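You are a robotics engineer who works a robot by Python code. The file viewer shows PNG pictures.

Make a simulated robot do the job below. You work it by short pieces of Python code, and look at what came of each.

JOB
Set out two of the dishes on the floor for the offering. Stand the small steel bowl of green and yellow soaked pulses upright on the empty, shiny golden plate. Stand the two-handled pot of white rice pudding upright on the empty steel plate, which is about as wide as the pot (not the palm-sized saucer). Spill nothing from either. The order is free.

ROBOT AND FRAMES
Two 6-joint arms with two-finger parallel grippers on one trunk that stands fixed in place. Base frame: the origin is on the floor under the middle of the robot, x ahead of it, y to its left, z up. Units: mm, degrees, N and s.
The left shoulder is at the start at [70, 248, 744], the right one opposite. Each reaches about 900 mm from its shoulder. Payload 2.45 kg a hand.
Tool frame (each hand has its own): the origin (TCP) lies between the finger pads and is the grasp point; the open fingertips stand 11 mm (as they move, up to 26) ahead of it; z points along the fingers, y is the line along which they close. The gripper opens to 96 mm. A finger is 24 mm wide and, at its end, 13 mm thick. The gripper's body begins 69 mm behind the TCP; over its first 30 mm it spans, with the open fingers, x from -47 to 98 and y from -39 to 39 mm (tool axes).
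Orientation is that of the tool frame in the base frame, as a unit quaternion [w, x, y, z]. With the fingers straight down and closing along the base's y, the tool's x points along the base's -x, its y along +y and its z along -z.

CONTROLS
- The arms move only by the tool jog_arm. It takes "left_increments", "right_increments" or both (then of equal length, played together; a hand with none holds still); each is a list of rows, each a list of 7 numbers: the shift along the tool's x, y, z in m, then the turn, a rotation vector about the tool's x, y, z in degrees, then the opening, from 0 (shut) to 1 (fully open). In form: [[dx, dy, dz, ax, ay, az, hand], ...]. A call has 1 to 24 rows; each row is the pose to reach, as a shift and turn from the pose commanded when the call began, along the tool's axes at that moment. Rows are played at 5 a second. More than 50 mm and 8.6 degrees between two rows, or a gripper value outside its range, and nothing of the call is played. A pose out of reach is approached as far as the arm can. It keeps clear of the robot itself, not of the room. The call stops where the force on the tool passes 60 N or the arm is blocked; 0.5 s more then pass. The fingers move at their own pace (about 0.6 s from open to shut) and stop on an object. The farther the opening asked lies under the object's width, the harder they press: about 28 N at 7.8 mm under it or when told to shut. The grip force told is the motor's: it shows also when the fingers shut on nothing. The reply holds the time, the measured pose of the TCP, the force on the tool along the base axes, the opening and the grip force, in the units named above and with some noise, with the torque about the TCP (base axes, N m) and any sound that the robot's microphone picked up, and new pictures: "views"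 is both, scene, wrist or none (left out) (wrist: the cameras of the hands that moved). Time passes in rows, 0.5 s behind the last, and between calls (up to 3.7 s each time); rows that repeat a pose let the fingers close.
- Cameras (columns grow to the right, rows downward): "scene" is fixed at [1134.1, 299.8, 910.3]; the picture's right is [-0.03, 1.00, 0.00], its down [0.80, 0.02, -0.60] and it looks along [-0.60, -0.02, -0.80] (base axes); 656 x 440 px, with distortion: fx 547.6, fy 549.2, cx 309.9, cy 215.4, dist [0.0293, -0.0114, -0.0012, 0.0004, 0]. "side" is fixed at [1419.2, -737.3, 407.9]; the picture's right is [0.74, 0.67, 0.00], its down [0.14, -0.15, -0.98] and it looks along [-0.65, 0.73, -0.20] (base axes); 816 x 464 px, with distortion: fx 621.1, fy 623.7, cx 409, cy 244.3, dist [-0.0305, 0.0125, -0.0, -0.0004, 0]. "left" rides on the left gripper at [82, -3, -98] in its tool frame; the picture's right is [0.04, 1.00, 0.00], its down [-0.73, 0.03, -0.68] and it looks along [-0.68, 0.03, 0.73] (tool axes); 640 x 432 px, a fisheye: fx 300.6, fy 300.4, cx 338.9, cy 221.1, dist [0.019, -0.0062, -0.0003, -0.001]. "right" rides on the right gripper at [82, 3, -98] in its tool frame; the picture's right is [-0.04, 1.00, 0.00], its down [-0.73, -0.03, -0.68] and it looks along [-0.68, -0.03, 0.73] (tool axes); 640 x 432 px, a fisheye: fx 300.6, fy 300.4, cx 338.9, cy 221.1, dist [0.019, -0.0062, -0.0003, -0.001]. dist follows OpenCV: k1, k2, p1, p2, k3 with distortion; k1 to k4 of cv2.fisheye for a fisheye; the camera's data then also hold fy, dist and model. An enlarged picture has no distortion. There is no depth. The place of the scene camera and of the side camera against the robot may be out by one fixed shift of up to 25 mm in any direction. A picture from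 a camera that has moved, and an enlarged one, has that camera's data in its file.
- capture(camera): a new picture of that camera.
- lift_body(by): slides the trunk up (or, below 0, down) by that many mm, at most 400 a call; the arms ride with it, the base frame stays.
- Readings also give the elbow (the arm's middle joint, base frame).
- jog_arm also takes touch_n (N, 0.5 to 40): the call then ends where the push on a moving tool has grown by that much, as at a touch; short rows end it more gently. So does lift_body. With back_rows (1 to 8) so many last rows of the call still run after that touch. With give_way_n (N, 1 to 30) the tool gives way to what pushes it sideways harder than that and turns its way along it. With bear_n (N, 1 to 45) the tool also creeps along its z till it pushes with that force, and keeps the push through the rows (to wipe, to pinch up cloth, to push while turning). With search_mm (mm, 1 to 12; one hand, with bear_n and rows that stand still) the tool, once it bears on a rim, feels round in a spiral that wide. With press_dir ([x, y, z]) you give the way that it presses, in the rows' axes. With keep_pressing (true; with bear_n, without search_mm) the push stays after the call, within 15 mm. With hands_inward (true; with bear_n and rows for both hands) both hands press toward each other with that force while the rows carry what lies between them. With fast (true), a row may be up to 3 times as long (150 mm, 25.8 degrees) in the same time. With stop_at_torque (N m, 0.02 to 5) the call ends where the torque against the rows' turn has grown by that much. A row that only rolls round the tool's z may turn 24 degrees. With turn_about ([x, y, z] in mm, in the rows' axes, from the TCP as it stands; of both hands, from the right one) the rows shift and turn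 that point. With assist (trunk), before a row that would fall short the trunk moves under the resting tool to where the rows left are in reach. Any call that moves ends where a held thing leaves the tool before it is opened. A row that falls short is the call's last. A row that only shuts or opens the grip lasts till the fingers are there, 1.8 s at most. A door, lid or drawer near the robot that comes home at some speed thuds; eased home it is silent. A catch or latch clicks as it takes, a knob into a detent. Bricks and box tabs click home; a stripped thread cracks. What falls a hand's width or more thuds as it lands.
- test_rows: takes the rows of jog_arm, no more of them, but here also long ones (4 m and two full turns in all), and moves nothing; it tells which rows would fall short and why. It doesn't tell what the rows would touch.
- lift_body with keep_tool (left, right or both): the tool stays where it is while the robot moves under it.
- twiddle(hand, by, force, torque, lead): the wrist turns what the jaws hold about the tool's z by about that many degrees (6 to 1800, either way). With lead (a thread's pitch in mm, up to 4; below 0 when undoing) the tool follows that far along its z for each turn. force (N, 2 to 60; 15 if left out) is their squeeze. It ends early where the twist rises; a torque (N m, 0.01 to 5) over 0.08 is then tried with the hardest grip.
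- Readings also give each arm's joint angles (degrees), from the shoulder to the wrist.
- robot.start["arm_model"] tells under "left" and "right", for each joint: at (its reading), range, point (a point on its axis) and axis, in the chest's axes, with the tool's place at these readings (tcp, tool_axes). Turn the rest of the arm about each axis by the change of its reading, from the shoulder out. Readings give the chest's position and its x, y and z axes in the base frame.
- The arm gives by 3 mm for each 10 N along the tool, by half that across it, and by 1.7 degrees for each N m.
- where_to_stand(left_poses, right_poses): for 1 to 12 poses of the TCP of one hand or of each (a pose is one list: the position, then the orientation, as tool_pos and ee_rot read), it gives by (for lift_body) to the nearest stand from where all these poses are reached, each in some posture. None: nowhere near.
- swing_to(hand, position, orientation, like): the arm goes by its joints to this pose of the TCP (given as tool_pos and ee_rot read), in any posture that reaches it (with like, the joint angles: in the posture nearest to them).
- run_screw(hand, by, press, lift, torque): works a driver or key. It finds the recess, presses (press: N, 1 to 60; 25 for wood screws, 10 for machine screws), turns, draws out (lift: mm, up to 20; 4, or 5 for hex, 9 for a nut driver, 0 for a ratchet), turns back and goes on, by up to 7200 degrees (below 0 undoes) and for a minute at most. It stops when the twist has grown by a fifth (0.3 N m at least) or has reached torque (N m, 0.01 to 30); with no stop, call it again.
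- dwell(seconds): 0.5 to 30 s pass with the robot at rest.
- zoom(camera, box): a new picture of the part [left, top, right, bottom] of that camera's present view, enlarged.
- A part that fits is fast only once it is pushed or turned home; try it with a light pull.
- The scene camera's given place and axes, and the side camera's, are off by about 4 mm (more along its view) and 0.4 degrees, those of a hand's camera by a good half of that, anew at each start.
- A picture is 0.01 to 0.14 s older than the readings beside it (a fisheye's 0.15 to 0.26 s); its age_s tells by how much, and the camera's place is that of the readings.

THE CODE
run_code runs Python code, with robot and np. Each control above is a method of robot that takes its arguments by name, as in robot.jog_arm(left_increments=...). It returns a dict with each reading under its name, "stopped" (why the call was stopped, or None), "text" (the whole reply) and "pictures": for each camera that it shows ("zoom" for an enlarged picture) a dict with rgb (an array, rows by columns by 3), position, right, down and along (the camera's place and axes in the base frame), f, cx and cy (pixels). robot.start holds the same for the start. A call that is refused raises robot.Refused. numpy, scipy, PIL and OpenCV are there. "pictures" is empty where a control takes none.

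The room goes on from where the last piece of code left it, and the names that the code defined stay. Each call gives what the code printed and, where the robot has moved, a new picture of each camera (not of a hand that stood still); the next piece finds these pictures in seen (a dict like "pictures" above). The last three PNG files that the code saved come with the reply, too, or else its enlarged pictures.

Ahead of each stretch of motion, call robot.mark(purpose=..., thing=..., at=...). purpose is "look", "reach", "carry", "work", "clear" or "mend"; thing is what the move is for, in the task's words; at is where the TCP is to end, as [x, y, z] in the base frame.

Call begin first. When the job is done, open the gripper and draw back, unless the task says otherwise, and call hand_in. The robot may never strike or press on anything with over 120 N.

Request:
begin()

```text
The code runs in /workdir/runs/start0.
time: 0.0
left_tool_pos: [312.8, 345.0, 311.7]
left_ee_rot: [0.0, 0.0, 1.0, -0.001]
left_force: [0.1, -0.3, -0.1]
left_torque: [0.0, 0.01, 0.01]
left_gripper_width: 95.9
left_grasp_force: 0.1
left_joint angles: [106.6, 30.2, 0.0, 131.6, 17.5, 28.4, -44.6]
left_elbow: [390.7, 439.4, 811.1]
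right_tool_pos: [645.3, 1.2, 318.9]
right_ee_rot: [-0.001, 0.0, 1.0, -0.001]
right_force: [0.5, 0.6, 0.2]
right_torque: [-0.03, 0.0, 0.04]
right_gripper_width: 96.1
right_grasp_force: 0.1
right_joint angles: [90.7, -23.6, 0.0, 43.6, 0.3, -46.9, 23.4]
right_elbow: [411.8, -99.1, 717.6]
trunk travel left (down, up): [-229.0, 611.0]
chest position: [3.2, 2.4, 744.1]
chest axes: [[1.0, 0.0, -0.0041], [0.0, 1.0, -0.0017], [0.0041, 0.0017, 1.0]]
at 0 s; pictures: scene, right, left, side
```

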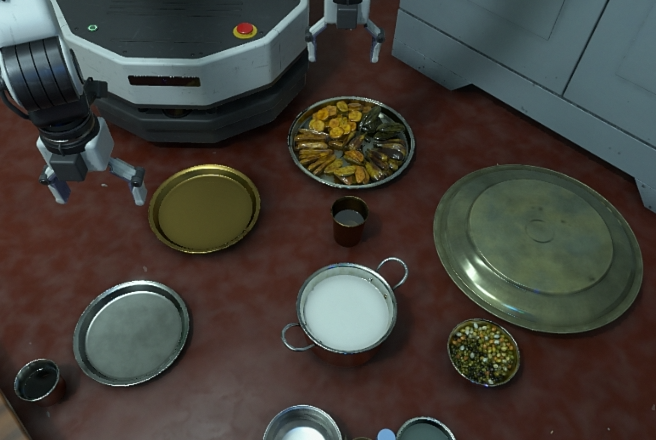

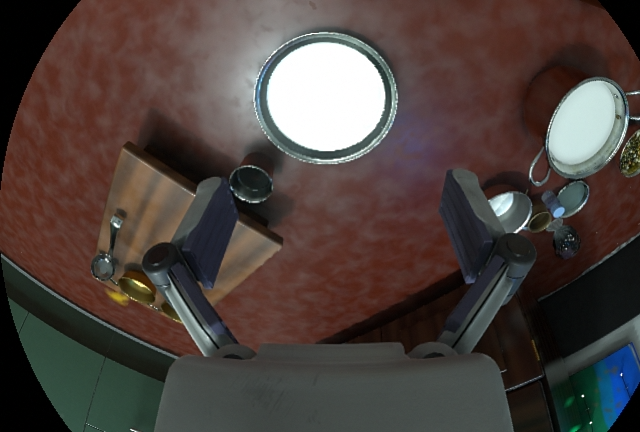

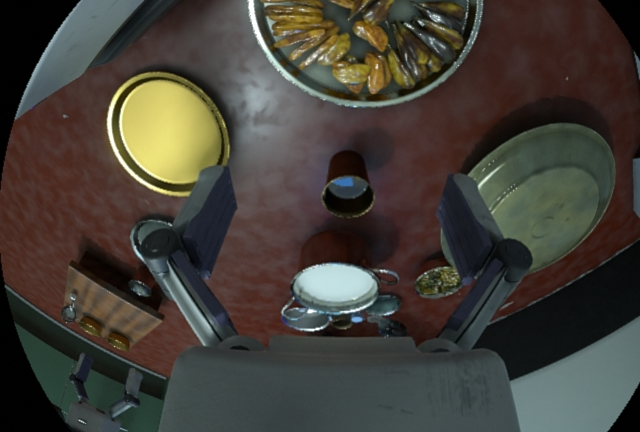

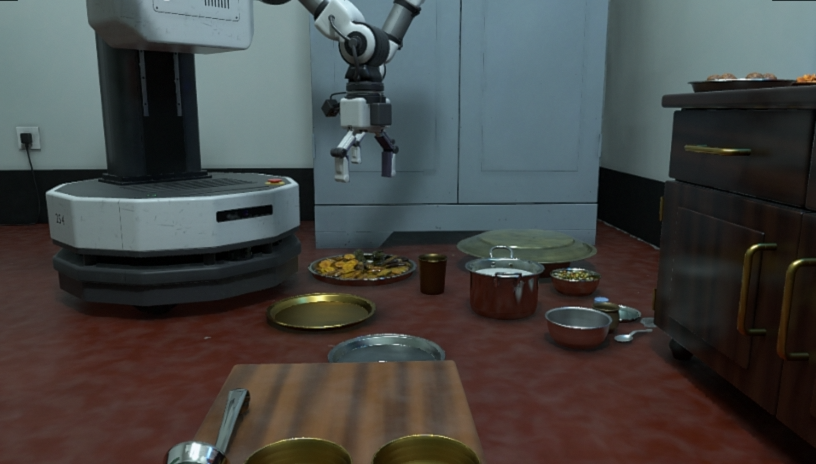

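```python
import numpy as np, cv2, json
from PIL import Image
print(robot.start.keys())
print(robot.start['arm_model'])
for k,v in robot.start['pictures'].items():
    print(k,{a:(b if a!='rgb' else b.shape) for a,b in v.items()})
z1=robot.zoom(camera='scene',box=[270,240,420,380])
z2=robot.zoom(camera='scene',box=[430,305,540,400])
z3=robot.zoom(camera='side',box=[450,230,620,340])
print(z1['text'])
print({a:(b if a!='rgb' else b.shape) for a,b in z1['pictures']['zoom'].items()})
```

```text
dict_keys(['stopped', 'text', 'time', 'left_tool_pos', 'left_ee_rot', 'left_force', 'left_torque', 'left_gripper_width', 'left_grasp_force', 'left_joint angles', 'left_elbow', 'right_tool_pos', 'right_ee_rot', 'right_force', 'right_torque', 'right_gripper_width', 'right_grasp_force', 'right_joint angles', 'right_elbow', 'trunk travel left (down, up)', 'chest position', 'chest axes', 'pictures', 'arm_model'])
{'left': {'at': [106.64, 30.16, 0.0, 131.62, 17.46, 28.43, -44.59], 'range': [[-66.0, 170.0], [-23.0, 147.0], [0.0, 0.0], [2.0, 144.0], [-164.0, 164.0], [-115.0, 115.0], [-172.0, 172.0]], 'point': [[66.9, 174.7, 0.8], [66.9, 247.0, 0.9], [160.2, 303.6, 29.3], [386.8, 435.7, 65.9], [378.9, 414.3, -35.9], [308.5, 344.0, -222.6], [308.9, 344.1, -277.6]], 'axis': [[0.0, -1.0, -0.0017], [-0.2902, -0.0016, 0.957], [0.0, 0.0, 0.0], [-0.4808, 0.8649, -0.1444], [0.3325, 0.3322, 0.8826], [0.7021, -0.7121, 0.0035], [-0.0073, -0.0023, 1.0]], 'slides': [False, False, False, False, False, False, False], 'tcp': [310.0, 344.4, -429.2], 'tool_axes': [[-1.0, -0.0001, -0.0073], [-0.0001, 1.0, 0.0023], [0.0073, 0.0023, -1.0]]}, 'right': {'at': [90.74, -23.6, 0.0, 43.6, 0.34, -46.9, 23.38], 'range': [[-66.0, 170.0], [-23.0, 147.0], [0.0, 0.0], [2.0, 144.0], [-164.0, 164.0], [-115.0, 115.0], [-172.0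, 172.0]], 'point': [[66.9, -177.2, 0.2], [66.9, -249.5, 0.1], [170.2, -204.3, 1.9], [411.8, -99.0, -24.8], [498.2, -61.5, -69.5], [641.1, 0.1, -212.9], [641.5, 0.2, -267.9]], 'axis': [[0.0, -1.0, -0.0017], [0.017, 0.0017, -0.9999], [0.0, 0.0, 0.0], [-0.4003, 0.9164, -0.0053], [0.6752, 0.291, -0.6778], [0.3966, -0.918, 0.0009], [0.0072, 0.0021, -1.0]], 'slides': [False, False, False, False, False, False, False], 'tcp': [642.6, 0.5, -419.5], 'tool_axes': [[-1.0, 0.0002, -0.0072], [0.0002, 1.0, 0.0021], [0.0072, 0.0021, -1.0]]}}
scene {'position': array([1134.1,  299.8,  910.3]), 'right': array([-0.0296,  0.9996,  0.    ]), 'down': array([ 0.8015,  0.0238, -0.5975]), 'along': array([-0.5973, -0.0177, -0.8018]), 'f': 547.6, 'cx': 309.9, 'cy': 215.4, 'fy': 549.2, 'dist': array([ 0.0293, -0.0114, -0.0012,  0.0004,  0.    ]), 'model': 'radial', 'age_s': 0.037, 'rgb': (440, 656, 3)}
right {'position': array([563.6,   5.3, 418.3]), 'right': array([ 0.0407,  0.9992, -0.0015]), 'down': array([ 0.7343, -0.029 ,  0.6783]), 'along': array([ 0.6777, -0.0287, -0.7348]), 'f': 300.6, 'cx': 338.9, 'cy': 221.1, 'fy': 300.4, 'dist': array([ 0.019 , -0.0062, -0.0003, -0.001 ]), 'model': 'fisheye', 'age_s': 0.253, 'rgb': (432, 640, 3)}
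left {'position': array([230.5, 343.5, 409.7]), 'right': array([-0.0398,  0.9992, -0.0021]), 'down': array([0.7335, 0.0307, 0.679 ]), 'along': array([ 0.6785,  0.0255, -0.7341]), 'f': 300.6, 'cx': 338.9, 'cy': 221.1, 'fy': 300.4, 'dist': array([ 0.019 , -0.0062, -0.0003, -0.001 ]), 'model': 'fisheye', 'age_s': 0.212, 'rgb': (432, 640, 3)}
side {'position': array([1419.2, -737.3,  407.9]), 'right': array([0.7446, 0.6675, 0.    ]), 'down': array([ 0.1355, -0.1511, -0.9792]), 'along': array([-0.6537,  0.7291, -0.2029]), 'f': 621.1, 'cx': 409.0, 'cy': 244.3, 'fy': 623.7, 'dist': array([-0.0305,  0.0125, -0.    , -0.0004,  0.    ]), 'model': 'radial', 'age_s': 0.024, 'rgb': (464, 816, 3)}
3.19 times; it has an f, cx and cy of its own
{'position': array([1134.1,  299.8,  910.3]), 'right': array([-0.0296,  0.9996,  0.    ]), 'down': array([ 0.8015,  0.0238, -0.5975]), 'along': array([-0.5973, -0.0177, -0.8018]), 'f': 1744.5, 'cx': 216.3, 'cy': -78.3, 'age_s': 0.037, 'rgb': (444, 656, 3)}
at 0 s; pictures: 002_zoom.png, 003_zoom.png, 004_zoom.png
```

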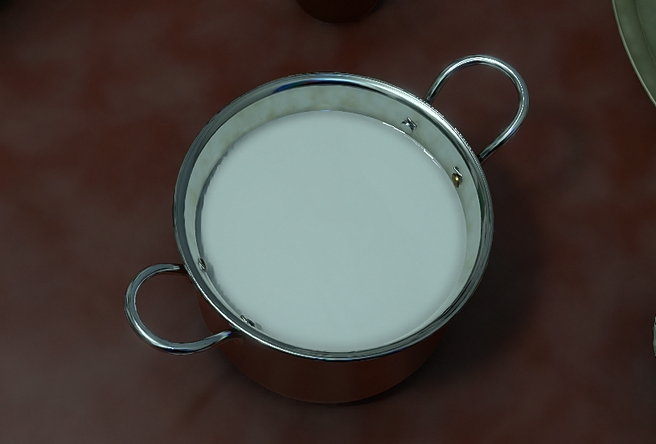

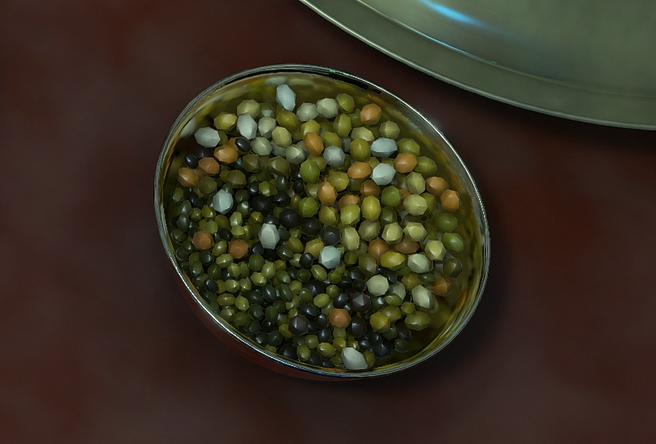

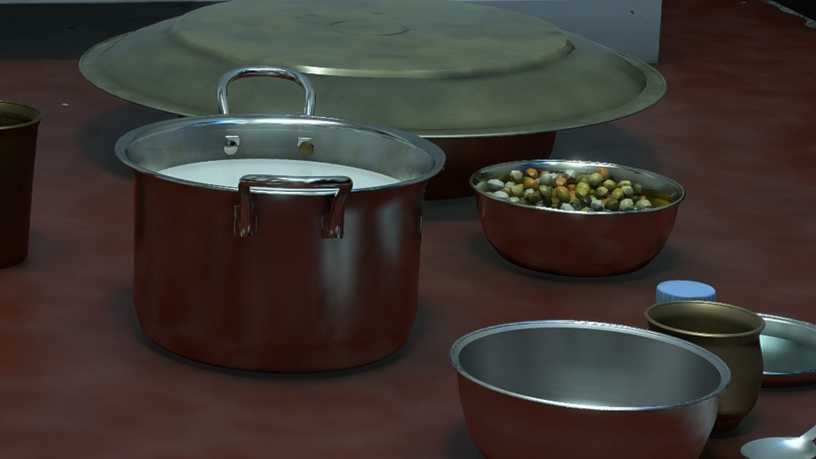

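```python
P0=robot.start['pictures']
Z={'pot_s':z1['pictures']['zoom'],'bowl_s':z2['pictures']['zoom'],'pot_d':z3['pictures']['zoom']}
def ray(c,uv):
    uv=np.atleast_2d(np.array(uv,float))
    K=np.array([[c['f'],0,c['cx']],[0,c.get('fy',c['f']),c['cy']],[0,0,1]])
    if 'dist' in c:
        if c['model']=='fisheye': n=cv2.fisheye.undistortPoints(uv.reshape(-1,1,2),K,np.array(c['dist'],float)).reshape(-1,2)
        else: n=cv2.undistortPoints(uv.reshape(-1,1,2),K,np.array(c['dist'],float)).reshape(-1,2)
    else: n=(uv-K[:2,2])/[K[0,0],K[1,1]]
    d=n[:,:1]*c['right']+n[:,1:]*c['down']+c['along']
    return d/np.linalg.norm(d,axis=1,keepdims=True)
def onz(c,uv,z):
    d=ray(c,uv); t=(z-c['position'][2])/d[:,2]
    return c['position']+d*t[:,None]
def proj(c,P):
    P=np.atleast_2d(np.array(P,float))-c['position']
    X=np.stack([P@c['right'],P@c['down'],P@c['along']],1)
    K=np.array([[c['f'],0,c['cx']],[0,c.get('fy',c['f']),c['cy']],[0,0,1]])
    if 'dist' in c:
        if c['model']=='fisheye':
            r=np.hypot(X[:,0],X[:,1]); th=np.arctan2(r,X[:,2]); k=c['dist']
            td=th*(1+k[0]*th**2+k[1]*th**4+k[2]*th**6+k[3]*th**8)
            return np.stack([K[0,0]*td*X[:,0]/r+K[0,2],K[1,1]*td*X[:,1]/r+K[1,2]],1)
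        return cv2.projectPoints(X.reshape(-1,1,3),np.zeros(3),np.zeros(3),K,np.array(c['dist'],float))[0].reshape(-1,2)
    return X[:,:2]/X[:,2:]*[K[0,0],K[1,1]]+K[:2,2]
def tri(obs):
    A=np.zeros((3,3));b=np.zeros(3)
    for c,uv in obs:
        d=ray(c,uv)[0]; M=np.eye(3)-np.outer(d,d); A+=M; b+=M@c['position']
    p=np.linalg.solve(A,b)
    return p,[np.linalg.norm(np.cross(p-c['position'],ray(c,uv)[0])) for c,uv in obs]
Z['gold_s']=robot.zoom(camera='scene',box=[135,155,275,260])['pictures']['zoom']
Z['steel_s']=robot.zoom(camera='scene',box=[55,270,215,395])['pictures']['zoom']
Z['pl_d']=robot.zoom(camera='side',box=[255,275,455,385])['pictures']['zoom']
```

```text
at 0 s; pictures: 005_zoom.png, 006_zoom.png, 007_zoom.png
```

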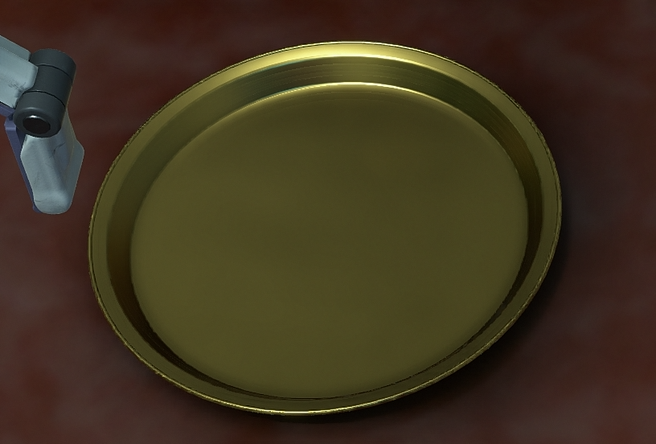

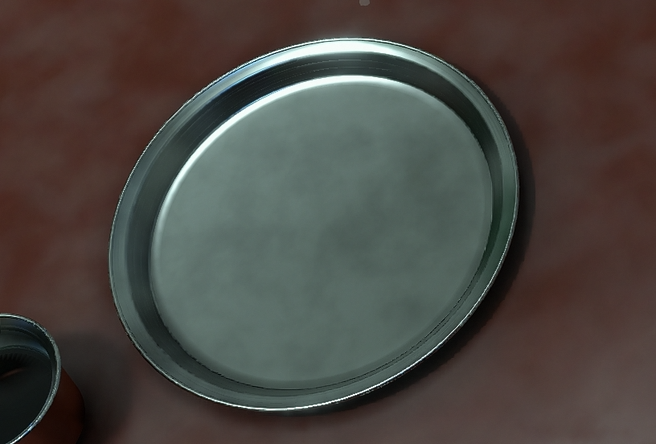

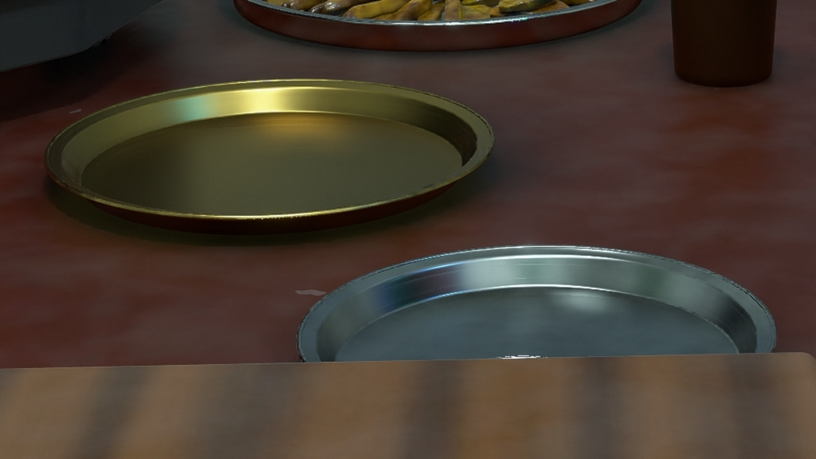

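```python
Z['steel_r']=robot.zoom(camera='right',box=[225,20,425,175])['pictures']['zoom']
Z['gold_l']=robot.zoom(camera='left',box=[85,55,265,210])['pictures']['zoom']
Z['pot_r']=robot.zoom(camera='right',box=[500,60,640,200])['pictures']['zoom']
```

```text
at 0 s; pictures: 008_zoom.png, 009_zoom.png, 010_zoom.png
```

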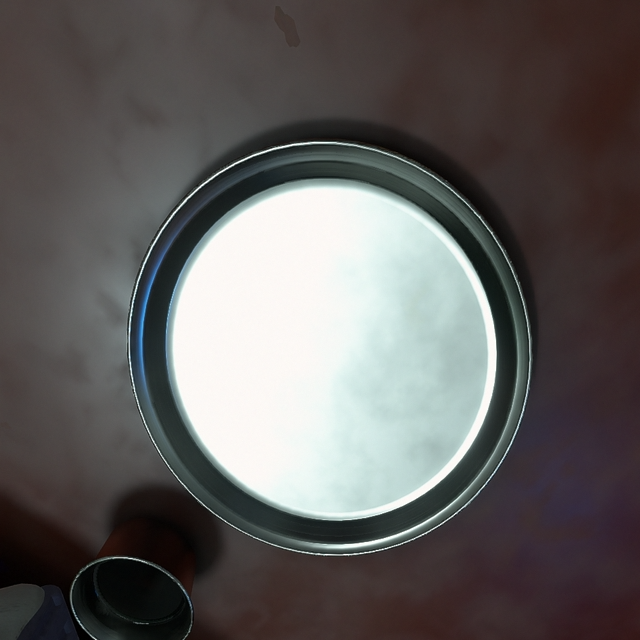

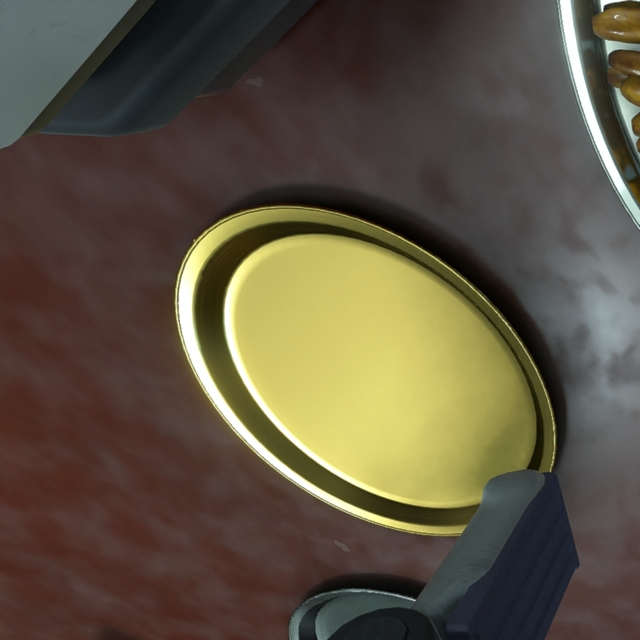

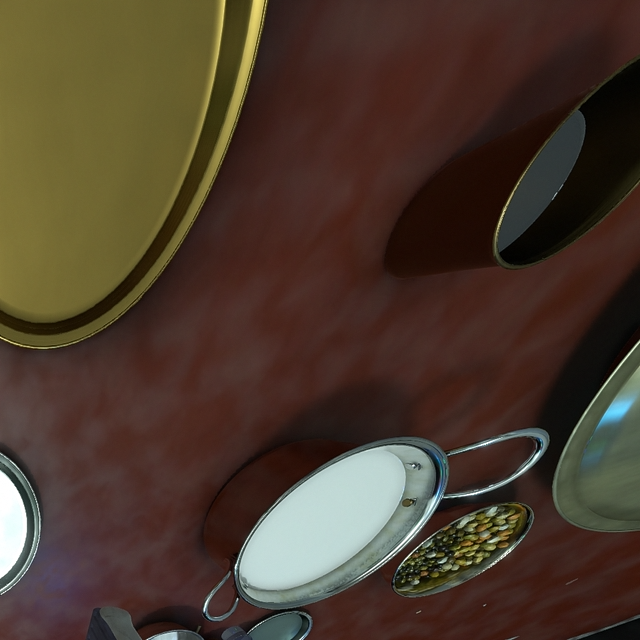

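```python
Z['pot_l']=robot.zoom(camera='left',box=[270,215,470,345])['pictures']['zoom']
Z['rh_s']=robot.zoom(camera='scene',box=[20,110,170,220])['pictures']['zoom']
Z['rh_d']=robot.zoom(camera='side',box=[290,85,440,195])['pictures']['zoom']
```

```text
at 0 s; pictures: 011_zoom.png, 012_zoom.png, 013_zoom.png
```

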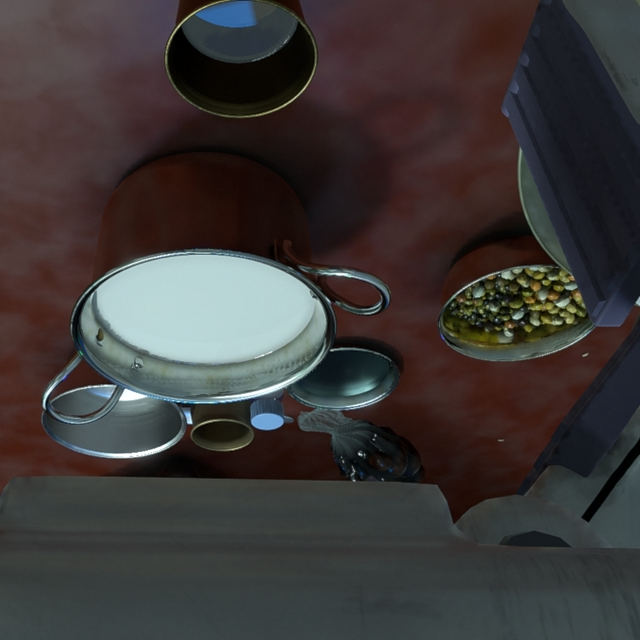

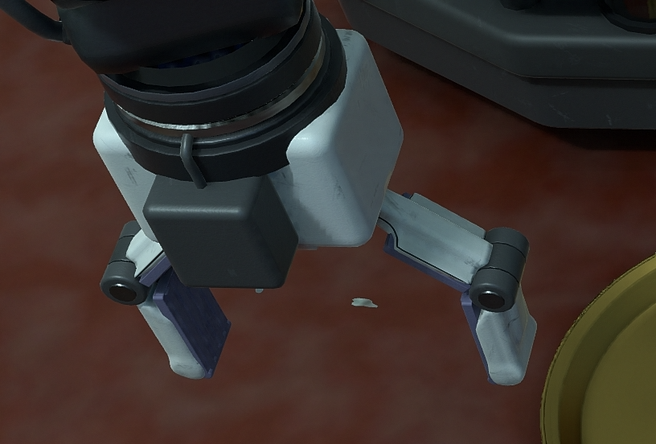

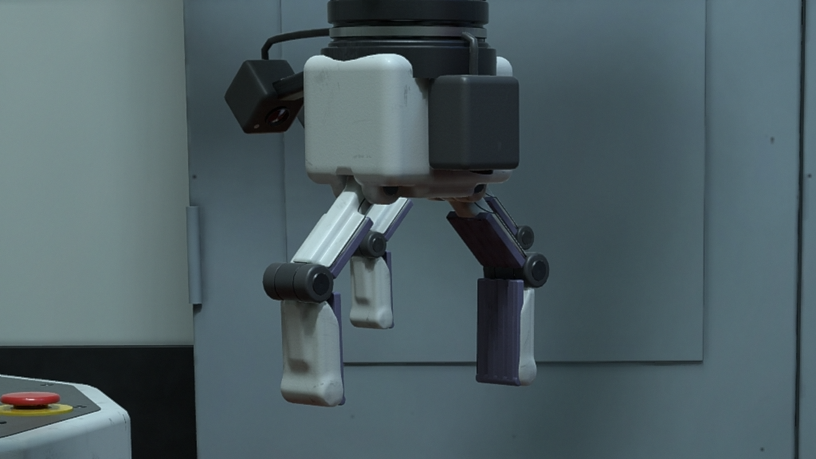

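```python
from scipy.optimize import least_squares
from scipy.spatial.transform import Rotation as R
obs={
'pot':{'pot_s':[(320,71),(173,212),(494,226),(338,361),(428,101),(480,165),(187,272),(236,329)],
       'pot_d':[(115,150),(446,160),(265,115),(200,187),(380,191)],
       'pot_l':[(70,325),(337,322),(198,249),(205,405)],
       'pot_r':[(400,437),(449,468),(234,578),(275,609)]},
'bowl':{'bowl_s':[(288,65),(154,195),(490,245),(350,377)],
        'pot_d':[(470,181),(686,193),(565,160),(590,213)],
        'pot_l':[(439,324),(505,361),(535,265)],
        'pot_r':[(515,502),(534,516),(391,584),(410,597)]},
'gold':{'gold_s':[(352,41),(88,255),(562,200),(302,415)],
        'pl_d':[(45,160),(495,139),(295,79),(245,219)],
        'gold_l':[(282,205),(175,300),(557,440),(440,535)]},
'steel':{'steel_s':[(355,38),(109,262),(520,188),(275,411)],
         'pl_d':[(297,343),(776,337),(535,245)],
         'steel_r':[(325,140),(128,345),(533,350),(333,556)]}}
camof=lambda k:{'s':'scene','d':'side','l':'left','r':'right'}[k[-1]]
names=list(obs)
def adj(c,sh,rv):
    c=dict(c); Rm=R.from_rotvec(np.radians(rv)).as_matrix()
    c['position']=c['position']+sh
    for k in('right','down','along'): c[k]=Rm@c[k]
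    return c
th=np.linspace(0,2*np.pi,721)
def circ(p): return np.stack([p[0]+p[3]*np.cos(th),p[1]+p[3]*np.sin(th),p[2]+0*th],1)
def sdist(E,q):
    i=np.argmin(np.linalg.norm(E[:-1]-q,axis=1)); t=E[i+1]-E[i-1 if i else -2]; t/=np.linalg.norm(t)
    d=np.array(q)-E[i]; return d[0]*t[1]-d[1]*t[0]
cams=['scene','side','left','right']
def getcam(x,k,c=None):
    n=camof(k); j=cams.index(n); e=x[19+6*j:25+6*j]
    return adj(Z[k] if c is None else c,e[:3]+(x[16:19] if j<2 else 0),e[3:])
def res(x):
    r=[]
    for i,n in enumerate(names):
        for k,pts in obs[n].items():
            E=proj(getcam(x,k),circ(x[4*i:4*i+4]))
            r+=[sdist(E,q)/1.0 for q in pts]
    r+=list(x[16:19]/15)
    for j in range(4):
        e=x[19+6*j:25+6*j]; s=1 if j<2 else .6
        r+=list(e[:3]/(3*s))+list(e[3:]/(.3*s))
    return np.array(r)
x0=np.r_[750,340,100,85, 780,560,50,60, 460,80,20,110, 700,0,20,105, np.zeros(27)]
s=least_squares(res,x0,diff_step=None,x_scale=1)
X=s.x
np.set_printoptions(precision=1,suppress=True)
sd=np.sqrt(np.diag(np.linalg.inv(s.jac.T@s.jac)))
for i,n in enumerate(names): print(n,X[4*i:4*i+4],sd[4*i:4*i+4])
print(X[16:19]); print(np.round(X[19:].reshape(4,6),2)); print(s.fun)
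```

```text
pot [696.8 356.3 100.1  84. ] [1.9 1.7 1.9 0.3]
bowl [746.6 588.   45.5  59.3] [2.1 2.3 2.1 0.3]
gold [431.1  70.1  16.9 115.6] [1.5 1.6 2.1 0.4]
steel [710.7 -20.3  17.8 100.3] [1.9 1.7 2.1 0.4]
[-9.4  2.3 13.7]
[[-1.3  1.6 -2.   0.1  0.  -0.3]
 [ 0.9 -1.5  2.6 -0.3 -0.2  0.3]
 [ 0.6 -0.   0.9  0.1 -0.1  0. ]
 [-0.5 -0.  -1.1 -0.1 -0.   0. ]]
[-0.9  0.5  0.1  0.5 -1.7  1.  -0.4 -0.6  0.6  0.2  0.3 -0.4 -1.   0.5
  0.4 -0.6 -1.6  0.9 -0.2  0.5  0.3  1.1 -0.1 -0.2  0.4 -0.5 -0.2 -0.6
  0.6 -0.3  0.4 -0.4 -0.2 -0.5 -0.7  0.2 -0.3 -0.3  0.  -0.2  0.6  0.3
 -0.5 -0.4  0.5 -0.5 -0.7  1.1  0.7 -0.  -0.5  0.1 -0.3  0.1 -0.4  0.2
 -0.2  0.1  0.3 -0.6  0.2  0.9 -0.4  0.5 -0.7  0.4  0.  -1.2  0.3 -0.5
  0.9 -0.9 -0.8  0.9  0.3 -0.   0.5  0.7 -0.4  0.1 -0.3 -0.  -0.6 -0.5
 -0.2  0. ]
at 0 s; pictures: none, as the robot has not moved
```

```python
Z['hA_s']=robot.zoom(camera='scene',box=[355,245,425,305])['pictures']['zoom']
Z['hB_s']=robot.zoom(camera='scene',box=[268,308,338,368])['pictures']['zoom']
Z['h_d']=robot.zoom(camera='side',box=[460,238,550,298])['pictures']['zoom']
```

```text
at 0 s; pictures: 014_zoom.png, 015_zoom.png, 016_zoom.png
```

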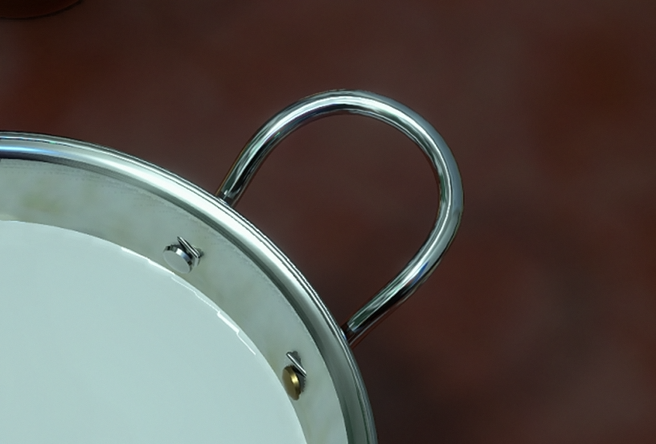

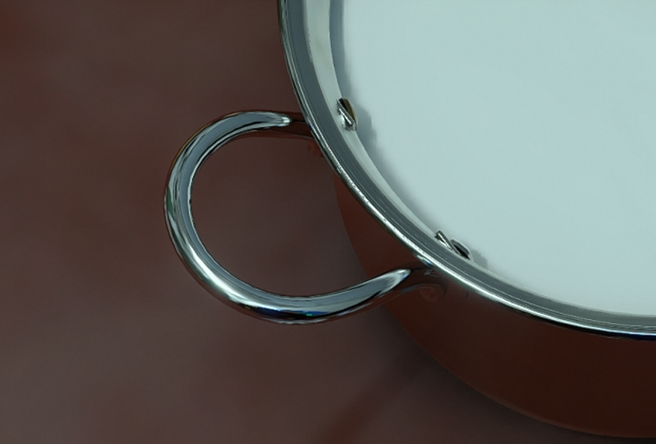

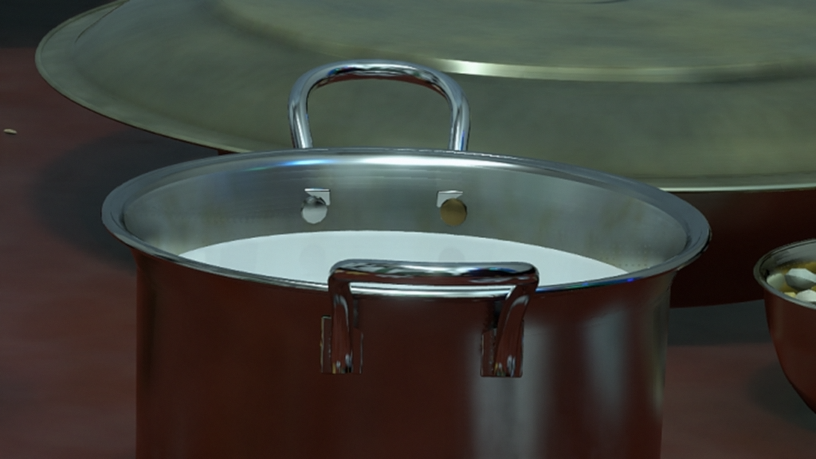

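```python
Z['hA_l']=robot.zoom(camera='left',box=[355,250,410,305])['pictures']['zoom']
Z['hB_r']=robot.zoom(camera='right',box=[515,135,575,195])['pictures']['zoom']
Z['bowl_d']=robot.zoom(camera='side',box=[535,255,615,305])['pictures']['zoom']
```

```text
at 0 s; pictures: 017_zoom.png, 018_zoom.png, 019_zoom.png
```

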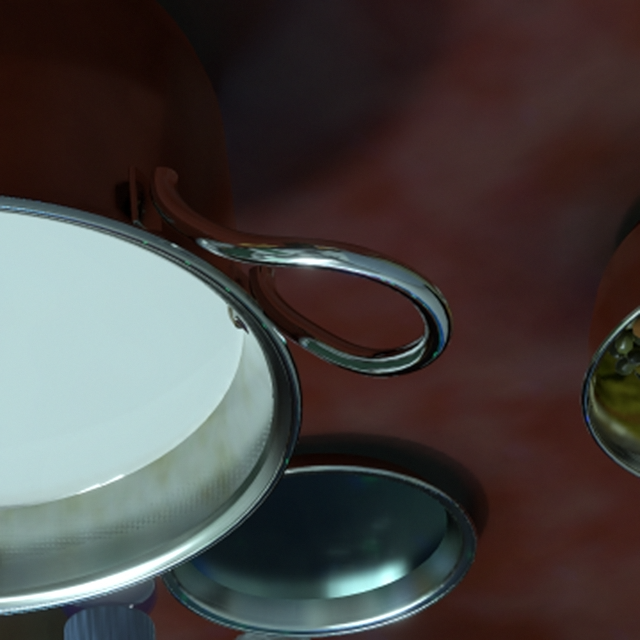

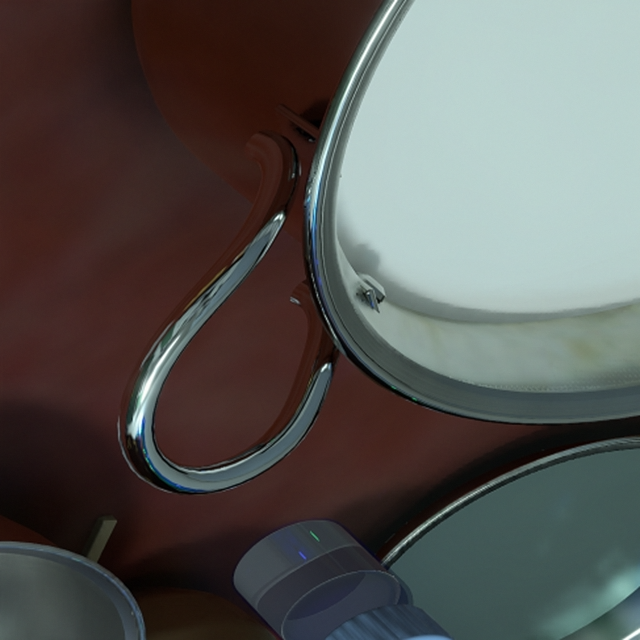

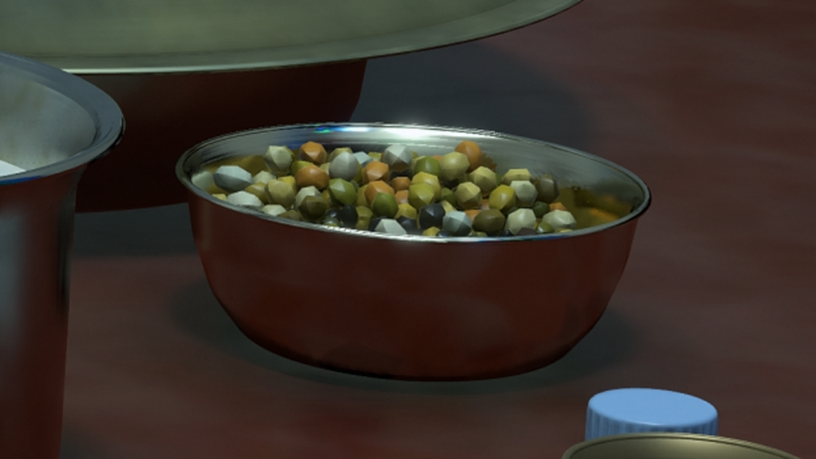

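```python
C={k:getcam(X,k) for k in Z}
CS=getcam(X,'s',P0['scene']);CD=getcam(X,'d',P0['side']);CL=getcam(X,'l',P0['left']);CR=getcam(X,'r',P0['right'])
from scipy.interpolate import splprep,splev
def dense(pts,n=400):
    pts=np.array(pts,float); t,_=splprep(pts.T,s=0,k=2); return np.array(splev(np.linspace(0,1,n),t)).T
pc=X[0:3]
def recon(c1,pts1,others,zr=(80,130)):
    for q in pts1:
        zs=np.arange(*zr,0.25); Ps=np.array([onz(c1,q,z)[0] for z in zs]); out=[]
        for c2,pts2 in others:
            D=dense(pts2); uv=proj(c2,Ps); out.append(np.min(np.linalg.norm(uv[:,None]-D[None],axis=2),1))
        out=np.array(out); i=np.argmin((out**2).sum(0)); p=Ps[i]
        print(q,p,out[:,i],'r',round(np.hypot(*(p-pc)[:2]),1),'ang',round(np.degrees(np.arctan2(p[1]-pc[1],p[0]-pc[0])),1))
A_s=[(228,197),(255,153),(290,118),(345,101),(400,118),(436,153),(451,200),(437,247),(400,288),(352,330)]
A_l=[(165,180),(175,215),(215,243),(270,252),(330,256),(390,273),(428,298),(438,330),(420,357),(380,366),(330,352),(285,320),(262,280)]
A_d=[(303,145),(298,105),(312,80),(345,70),(380,69),(420,75),(450,92),(461,115),(458,148)]
recon(C['hA_s'],A_s,[(C['hA_l'],A_l),(C['h_d'],A_d)])
B_s=[(300,124),(255,121),(215,134),(187,165),(177,205),(190,252),(228,290),(285,310),(340,303),(400,278)]
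B_r=[(270,145),(280,185),(255,240),(205,300),(160,360),(136,420),(145,460),(185,481),(240,470),(290,435),(320,375),(318,310)]
B_d=[(343,360),(343,310),(342,280),(360,270),(430,273),(500,273),(526,276),(515,310),(505,360)]
recon(C['hB_s'],B_s,[(C['hB_r'],B_r),(C['h_d'],B_d)])
print('rivets',tri([(C['hA_s'],(178,260)),(C['h_d'],(314,210))]),tri([(C['hA_s'],(292,382)),(C['h_d'],(453,212))]))
# pot body radius, from silhouettes
def sil(c,q,ctr):
    d=ray(c,q)[0]; o=c['position']; t=((ctr[:2]-o[:2])@d[:2])/(d[:2]@d[:2]); p=o+t*d; return round(np.hypot(*(p[:2]-ctr[:2])),1),round(p[2],1)
print('pot',[sil(C['pot_d'],q,pc) for q in [(135,180),(134,240),(134,310),(424,195),(420,260),(417,320)]])
print('bowl',[sil(C['bowl_d'],q,X[4:7]) for q in [(176,172),(188,200),(192,240),(210,290),(240,330),(651,198),(637,225),(628,260),(605,312),(575,345)]])
print('pot bottom',np.hypot(*(onz(C['pot_d'],(275,372),0)[0]-pc)[:2]),'bowl bottom',np.hypot(*(onz(C['bowl_d'],(410,380),0)[0]-X[4:7])[:2]))
for z in (65,70,75,80): print(z,np.hypot(*(onz(C['h_d'],(385,231),z)[0]-pc)[:2]),np.hypot(*(onz(C['pot_s'],(325,110),z)[0]-pc)[:2]))
def fitc(o,p0):
    f=lambda p:[sdist(proj(c,circ(p)),q) for c,pts in o for q in pts]
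    s=least_squares(f,p0); return s.x,np.abs(s.fun).max()
print('cup',fitc([(CS,[(331,211),(368,212),(349,196),(350,227)]),(C['pot_l'],[(165,55),(318,58),(243,118)]),(CD,[(418,257),(447,257)])],[520,360,90,35]))
print('platter',fitc([(CS,[(433,228),(644,265),(515,164),(560,333)]),(C['pot_d'],[(79,66),(666,86),(440,137)]),(CL,[(615,170),(565,123)])],[580,720,90,200]))
print('veg',fitc([(CS,[(288,140),(415,143),(350,96),(353,189)]),(CD,[(308,267),(417,267)]),(CL,[(365,106)])],[250,380,20,140]))
print('empty bowl',fitc([(CS,[(303,405)]),(C['pot_d'],[(450,355),(731,376),(570,320),(610,410)]),(C['pot_l'],[(42,420),(186,425),(118,458)])],[880,290,60,65]))
print('cup2',fitc([(CS,[(14,385),(60,374),(40,359),(33,401)]),(CR,[(229,183),(274,185),(251,165),(252,203)])],[800,-120,80,35]))
```

```text
(228, 197) [628.5 409.7  98. ] [ 3.4 12. ] r 86.8 ang 142.0
(255, 153) [620.8 415.6 105.5] [1.8 3.6] r 96.4 ang 142.0
(290, 118) [614.7 423.5 111.5] [0.6 1.6] r 106.1 ang 140.7
(345, 101) [611.9 436.1 115. ] [0.7 0.4] r 116.6 ang 136.7
(400, 118) [616.9 448.5 116. ] [0.5 0.3] r 122.0 ang 130.9
(436, 153) [626.3 456.1 116. ] [0.7 0.1] r 122.2 ang 125.3
(451, 200) [637.9 458.8 114.5] [1.  0.2] r 118.3 ang 119.9
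(437, 247) [649.3 455.  112.5] [1.6 3.3] r 109.6 ang 115.7
(400, 288) [657.3 446.6 107.5] [0.2 0.4] r 98.6 ang 113.6
(352, 330) [663.3 436.4  98.2] [4.9 9.2] r 86.8 ang 112.7
(300, 124) [729.8 278.5  93.5] [1.3 1.7] r 84.5 ang -67.0
(255, 121) [734.6 268.9 104.5] [0.4 1.7] r 95.1 ang -66.6
(215, 134) [740.8 260.7 110.8] [1.3 5.4] r 105.2 ang -65.3
(187, 165) [749.9 255.3 114.5] [0.3 0.9] r 114.1 ang -62.3
(177, 205) [760.1 253.8 116.8] [2.4 1.8] r 120.5 ang -58.3
(190, 252) [770.8 257.1 117. ] [2.1 0.5] r 123.7 ang -53.3
(228, 290) [778.7 265.4 116.2] [1.8 1.3] r 122.3 ang -48.0
(285, 310) [782.2 277.4 114.8] [1.  0.9] r 116.2 ang -42.7
(340, 303) [779.  288.8 111.5] [0.9 1.1] r 106.3 ang -39.4
(400, 278) [768.5 301.3 100.8] [0.2 2.8] r 90.3 ang -37.5
rivets (array([638.1, 398.7,  85. ]), [np.float64(0.0746204875063898), np.float64(0.07462048750643357)]) (array([669.9, 423.7,  85.1]), [np.float64(0.052851951230548845), np.float64(0.05285195123063363)])
pot [(np.float64(73.1), np.float64(83.6)), (np.float64(73.0), np.float64(51.4)), (np.float64(72.2), np.float64(13.5)), (np.float64(73.6), np.float64(81.7)), (np.float64(73.1), np.float64(47.4)), (np.float64(73.0), np.float64(15.3))]
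bowl [(np.float64(59.8), np.float64(44.2)), (np.float64(56.4), np.float64(36.8)), (np.float64(54.9), np.float64(26.1)), (np.float64(49.7), np.float64(12.8)), (np.float64(41.5), np.float64(2.4)), (np.float64(58.8), np.float64(45.7)), (np.float64(55.9), np.float64(38.3)), (np.float64(54.2), np.float64(28.8)), (np.float64(49.4), np.float64(14.5)), (np.float64(42.6), np.float64(5.0))]
pot bottom 52.98153700310891 bowl bottom 27.498860420378627
65 125.35317937489606 80.4183357829096
70 105.45920034237581 77.4660756830151
75 85.57389667851308 74.51548522622723
80 65.7051455144062 71.56677092347526
cup (array([488.7, 367.3,  85.6,  36.6]), np.float64(1.2216315930046262))
platter (array([528.6, 715.8,  61.7, 189.2]), np.float64(1.7484309435737917))
veg (array([233.3, 379.2,  20.3, 145.4]), np.float64(0.43218312236468254))
empty bowl (array([906.9, 288.7,  51.5,  60.2]), np.float64(2.334623598636347))
cup2 (array([ 816.2, -138.8,   56.6,   35.2]), np.float64(0.5055897212273512))
at 0 s; pictures: none, as the robot has not moved
```

```python
AM=robot.start['arm_model']
CH0=np.array(robot.start['chest position']); CA=np.array(robot.start['chest axes']).T
def fk(side,q,chz=744.1,allp=False):
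    m=AM[side]; Rm=np.eye(3); t=np.zeros(3); pts=[]
    for i in range(7):
        p=np.array(m['point'][i]); a=np.array(m['axis'][i]); pts.append(Rm@p+t)
        if np.linalg.norm(a)<.5: continue
        Ri=R.from_rotvec(a/np.linalg.norm(a)*np.radians(q[i]-m['at'][i])).as_matrix()
        t=t+Rm@(p-Ri@p); Rm=Rm@Ri
    ch=np.array([CH0[0],CH0[1],chz])
    P=CA@(Rm@np.array(m['tcp'])+t)+ch; T=CA@Rm@np.array(m['tool_axes']).T
    return (P,T,[CA@p+ch for p in pts]) if allp else (P,T)
print(fk('left',AM['left']['at']),fk('right',AM['right']['at']))
idx=[0,1,3,4,5,6]
def ik(side,P,T,chz,q0):
    m=AM[side]; lo=np.array(m['range'])[idx,0]; hi=np.array(m['range'])[idx,1]
    def f(v):
        q=np.zeros(7); q[idx]=v; p,t=fk(side,q,chz)
        return np.r_[p-P,200*R.from_matrix(t@T.T).as_rotvec()]
    s=least_squares(f,np.clip(np.array(q0,float)[idx],lo+.1,hi-.1),bounds=(lo,hi))
    q=np.zeros(7); q[idx]=s.x; return q,np.linalg.norm(s.fun)
for e in (2,5,10,15,20,25,30,40,60,144):
    q=list(AM['left']['at']); q[3]=e; pts=fk('left',q,allp=True)[2]; print(e,round(np.linalg.norm(pts[5]-pts[1])),end='; ')
def quat(T):
    x,y,z,w=R.from_matrix(T).as_quat(); return [w,x,y,z]
def mat(q): return R.from_quat([q[1],q[2],q[3],q[0]]).as_matrix()
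Rz=lambda a:R.from_euler('z',a,degrees=True).as_matrix()
Ry=lambda a:R.from_euler('y',a,degrees=True).as_matrix()
Rx=lambda a:R.from_euler('x',a,degrees=True).as_matrix()
D0=np.diag([-1.,1,-1])
print()
for az in (30,45,60,75):
  for al in (50,70,85):
    T=Rz(az-90)@Rx(al)@D0
    q,e=ik('right',np.array([765,255,116.]),T,515,AM['right']['at']); print(az,al,round(e),end=' | ')
print()
print(robot.where_to_stand(right_poses=[[765,255,116]+quat(Rz(-30)@Rx(70)@D0)])['text'])
# base outline
print(onz(CS,[(150,143),(215,146),(268,122),(303,92)],30))
print(tri([(CS,(245,29)),(CD,(274,179))]))
print(onz(CS,[(125,68),(205,66),(275,44),(306,8)],255))
```

```text
(array([311.4, 346.1, 313. ]), array([[-1., -0.,  0.],
       [-0.,  1.,  0.],
       [-0.,  0., -1.]])) (array([644.1,   2.2, 322. ]), array([[-1.,  0.,  0.],
       [ 0.,  1.,  0.],
       [-0.,  0., -1.]]))
2 688; 5 689; 10 690; 15 689; 20 687; 25 684; 30 680; 40 667; 60 627; 144 278; 
30 50 118 | 30 70 107 | 30 85 107 | 45 50 101 | 45 70 87 | 45 85 88 | 60 50 94 | 60 70 80 | 60 85 84 | 75 50 97 | 75 70 89 | 75 85 96 | 
by: None
[[265.9 -73.8  30. ]
 [271.   72.8  30. ]
 [191.5 186.   30. ]
 [ 85.8 264.1  30. ]]
(array([171. , 151.5, 264. ]), [np.float64(2.3322827109073376), np.float64(2.332282710907281)])
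[[290.1 -63.3 255. ]
 [279.4  86.1 255. ]
 [208.5 214.6 255. ]
 [ 85.4 272.2 255. ]]
at 0 s; pictures: scene, side
```

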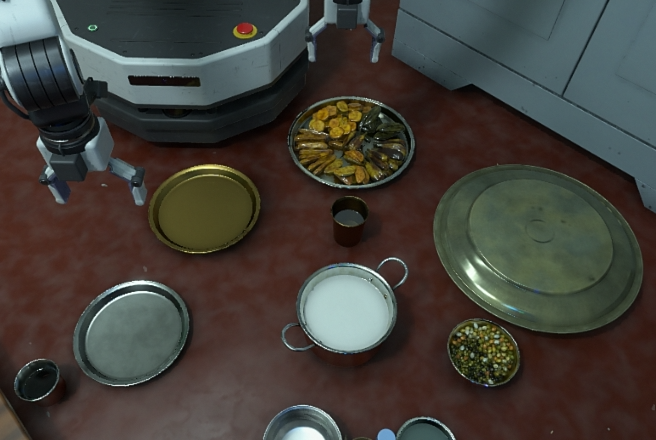

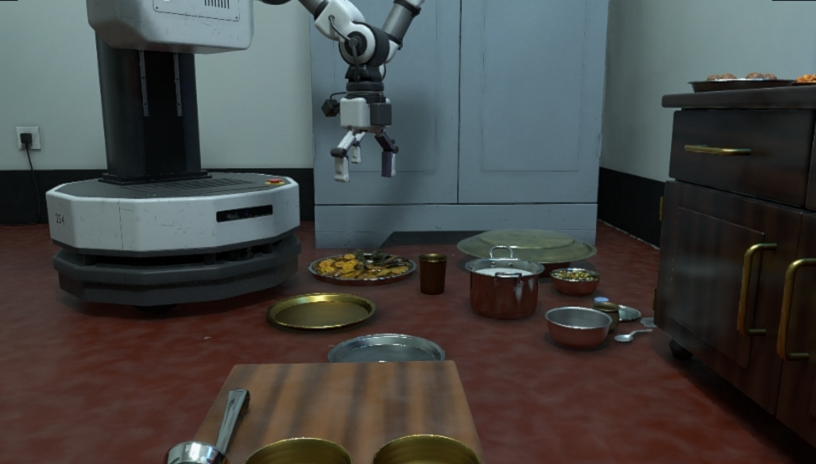

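```python
print('stool corners',tri([(CR,(127,143)),(CD,(234,365))]),tri([(CR,(283,241)),(CD,(455,361))]))
print('brass cup',tri([(C['pot_l'],(222,436)),(C['pot_d'],(704,319))]),'bottle',tri([(C['pot_l'],(268,421)),(C['pot_d'],(686,287))]))
U=lambda a:np.array([np.cos(np.radians(a)),np.sin(np.radians(a)),0])
RG=120.5; BL=28; AR=33; BR=28
def poseL(c,phi,dz=0): return np.array([c[0],c[1],116+dz])+RG*U(phi), Rz(phi-90)@Ry(-BL)@D0
def poseR(c,phi,dz=0): return np.array([c[0],c[1],116+dz])-RG*U(phi), Rz(phi-90)@Rx(AR)@Ry(-BR)@D0
ss=lambda t:(lambda t:t*t*(3-2*t))(np.clip(t,0,1))
def slide(c0,phi0,phi1,dist,n=24,ax=62,tr=.6):
    a=np.r_[c0[:2],0]-ax*U(phi0); out=[]; N=n*20; sp=0
    for i in range(1,N+1):
        t=i/N; phi=phi0+(phi1-phi0)*ss(t/tr); s=dist*ss((t-.15)/.85)
        a=a-(s-sp)*U(phi); sp=s
        if i%20==0: out.append((a+ax*U(phi),phi))
    return out
path=slide(pc,127.7,82,150)
q=AM['left']['at']
for c,phi in path[::3]+[path[-1]]:
    q,e=ik('left',*poseL(c,phi,3),520,q); print(c[:2],round(phi),poseL(c,phi)[0],q,round(e,1))
print('R pick',ik('right',*poseR(*path[-1]),520,AM['right']['at']),poseR(*path[-1])[0])
sc=X[12:14]
print('R end',ik('right',*poseR(sc,90),520,AM['right']['at']),'L end',ik('left',*poseL(sc,90),520,q))
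pp=lambda PT:list(PT[0])+quat(PT[1])
print(robot.where_to_stand(left_poses=[pp(poseL(*p)) for p in path[::4]]+[pp(poseL(sc,90))])['text'])
print(robot.where_to_stand(left_poses=[pp(poseL(*path[-1])),pp(poseL(sc,90))],right_poses=[pp(poseR(*path[-1])),pp(poseR(sc,90))])['text'])
```

```text
stool corners (array([ 704.3, -307.4,   86.1]), [np.float64(3.429436472038171), np.float64(3.4294364720381)]) (array([913.9, -98.3,  85.6]), [np.float64(3.990902816161283), np.float64(3.990902816161549)])
brass cup (array([918.7, 378.9,  52.7]), [np.float64(0.5938404896561765), np.float64(0.5938404896561413)]) bottle (array([891.7, 416. ,  53.6]), [np.float64(1.3877079501145628), np.float64(1.3877079501145104)])
[697.4 356.7] 127 [624.7 452.8 116. ] [105.7  19.9   0.   86.5  55.8  15.8 -41.4] 0.0
[704.7 361.3] 119 [646.1 466.6 116. ] [104.3  22.    0.   81.   55.5  10.1 -50.7] 0.0
[721.9 356.5] 106 [689.  472.5 116. ] [100.4  22.4   0.   69.  -11.2  -2.9   3.8] 0.0
[739.8 335.2] 92 [735.2 455.6 116. ] [ 94.6  20.3   0.   53.7  26.9 -15.5 -42.8] 0.0
[747.8 303.7] 83 [762.1 423.4 116. ] [ 90.4  17.3   0.   43.7  28.5 -23.5 -48.1] 0.0
[744.7 271.2] 82 [761.4 390.5 116. ] [ 92.3  14.8   0.   48.2  29.7 -20.4 -48.7] 0.0
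[740.7 243. ] 82 [757.5 362.3 116. ] [ 94.1  12.4   0.   53.   31.  -16.9 -48.5] 0.0
[738.1 224.6] 82 [754.9 343.9 116. ] [ 95.1  10.8   0.   55.6  31.9 -14.9 -48.2] 0.0
[737.6 220.6] 82 [754.3 339.9 116. ] [ 95.3  10.4   0.   56.1  32.1 -14.5 -48.1] 0.0
R pick (array([ 87. , -23. ,   0. ,  44.7,  82.8, -13. , -40.3]), np.float64(19.436228753264885)) [720.8 101.2 116. ]
R end (array([ 96.7,  -0.8,   0. ,  70.2, 101.3, -29. , -85.1]), np.float64(4.273170177854483e-13)) L end (array([  99.4,  -16.6,    0. ,   67.8,  129.1,    6.8, -113.5]), np.float64(3.5217972781427783e-13))
by: None
by: None
at 0 s; pictures: scene, side
```

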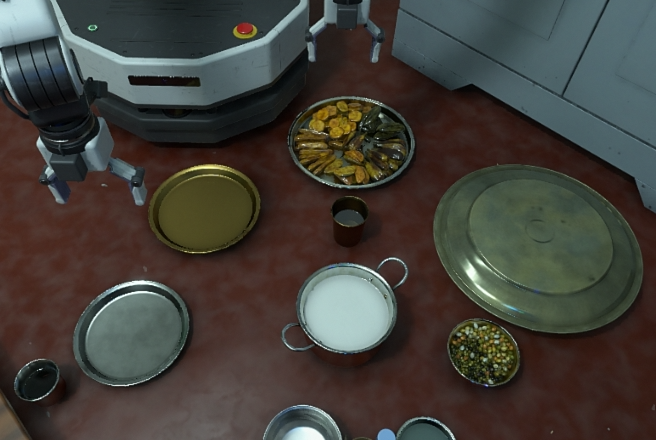

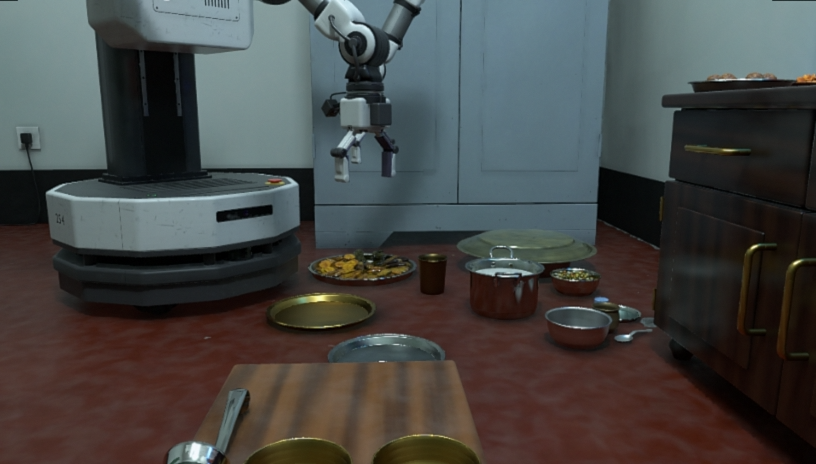

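```python
for p in path[::4]: print(poseL(*p)[0],robot.where_to_stand(left_poses=[pp(poseL(*p))])['text'])
print('Lend',robot.where_to_stand(left_poses=[pp(poseL(sc,90))])['text'])
print('Rend',robot.where_to_stand(right_poses=[pp(poseR(sc,90))])['text'])
bc=X[4:7]
def poseB(c,az,tilt,r=55,z=42): return np.array([c[0],c[1],z])-r*U(az), Rz(az-90)@Rx(tilt)@D0
for tilt in (15,20,25,30,40):
    print('bowl',tilt,ik('left',*poseB(bc,27,tilt),517,AM['left']['at']),robot.where_to_stand(left_poses=[pp(poseB(bc,27,tilt))])['text'])
```

```text
[624.7 452.8 116. ] by: -200.0
[658.5 470.8 116. ] by: -200.0
[721.  463.6 116. ] by: -200.0
[762.1 423.4 116. ] by: None
[760.  380.3 116. ] by: None
[755.5 348.6 116. ] by: -200.0
Lend by: -200.0
Rend by: -200.0
bowl 15 (array([ 69.3,  24.3,   0. ,  10.4,   9.8, -44. , -90.7]), np.float64(11.369288285921149)) by: None
bowl 20 (array([ 68.7,  24.1,   0. ,  10.4,  10.2, -40.2, -90.8]), np.float64(0.7709669198909446)) by: None
bowl 25 (array([ 77.9,  24.6,   0. ,  31.3,   8.6, -22.9, -93.2]), np.float64(3.682318678343121e-13)) by: None
bowl 30 (array([ 80.7,  24.8,   0. ,  39.6,  10.3, -12.1, -96. ]), np.float64(1.3239575679906293e-11)) by: None
bowl 40 (array([ 82.3,  24.8,   0. ,  49.1,  -9. ,   6.1, -77.2]), np.float64(2.5119606180589735e-13)) by: None
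at 0 s; pictures: scene, side
```

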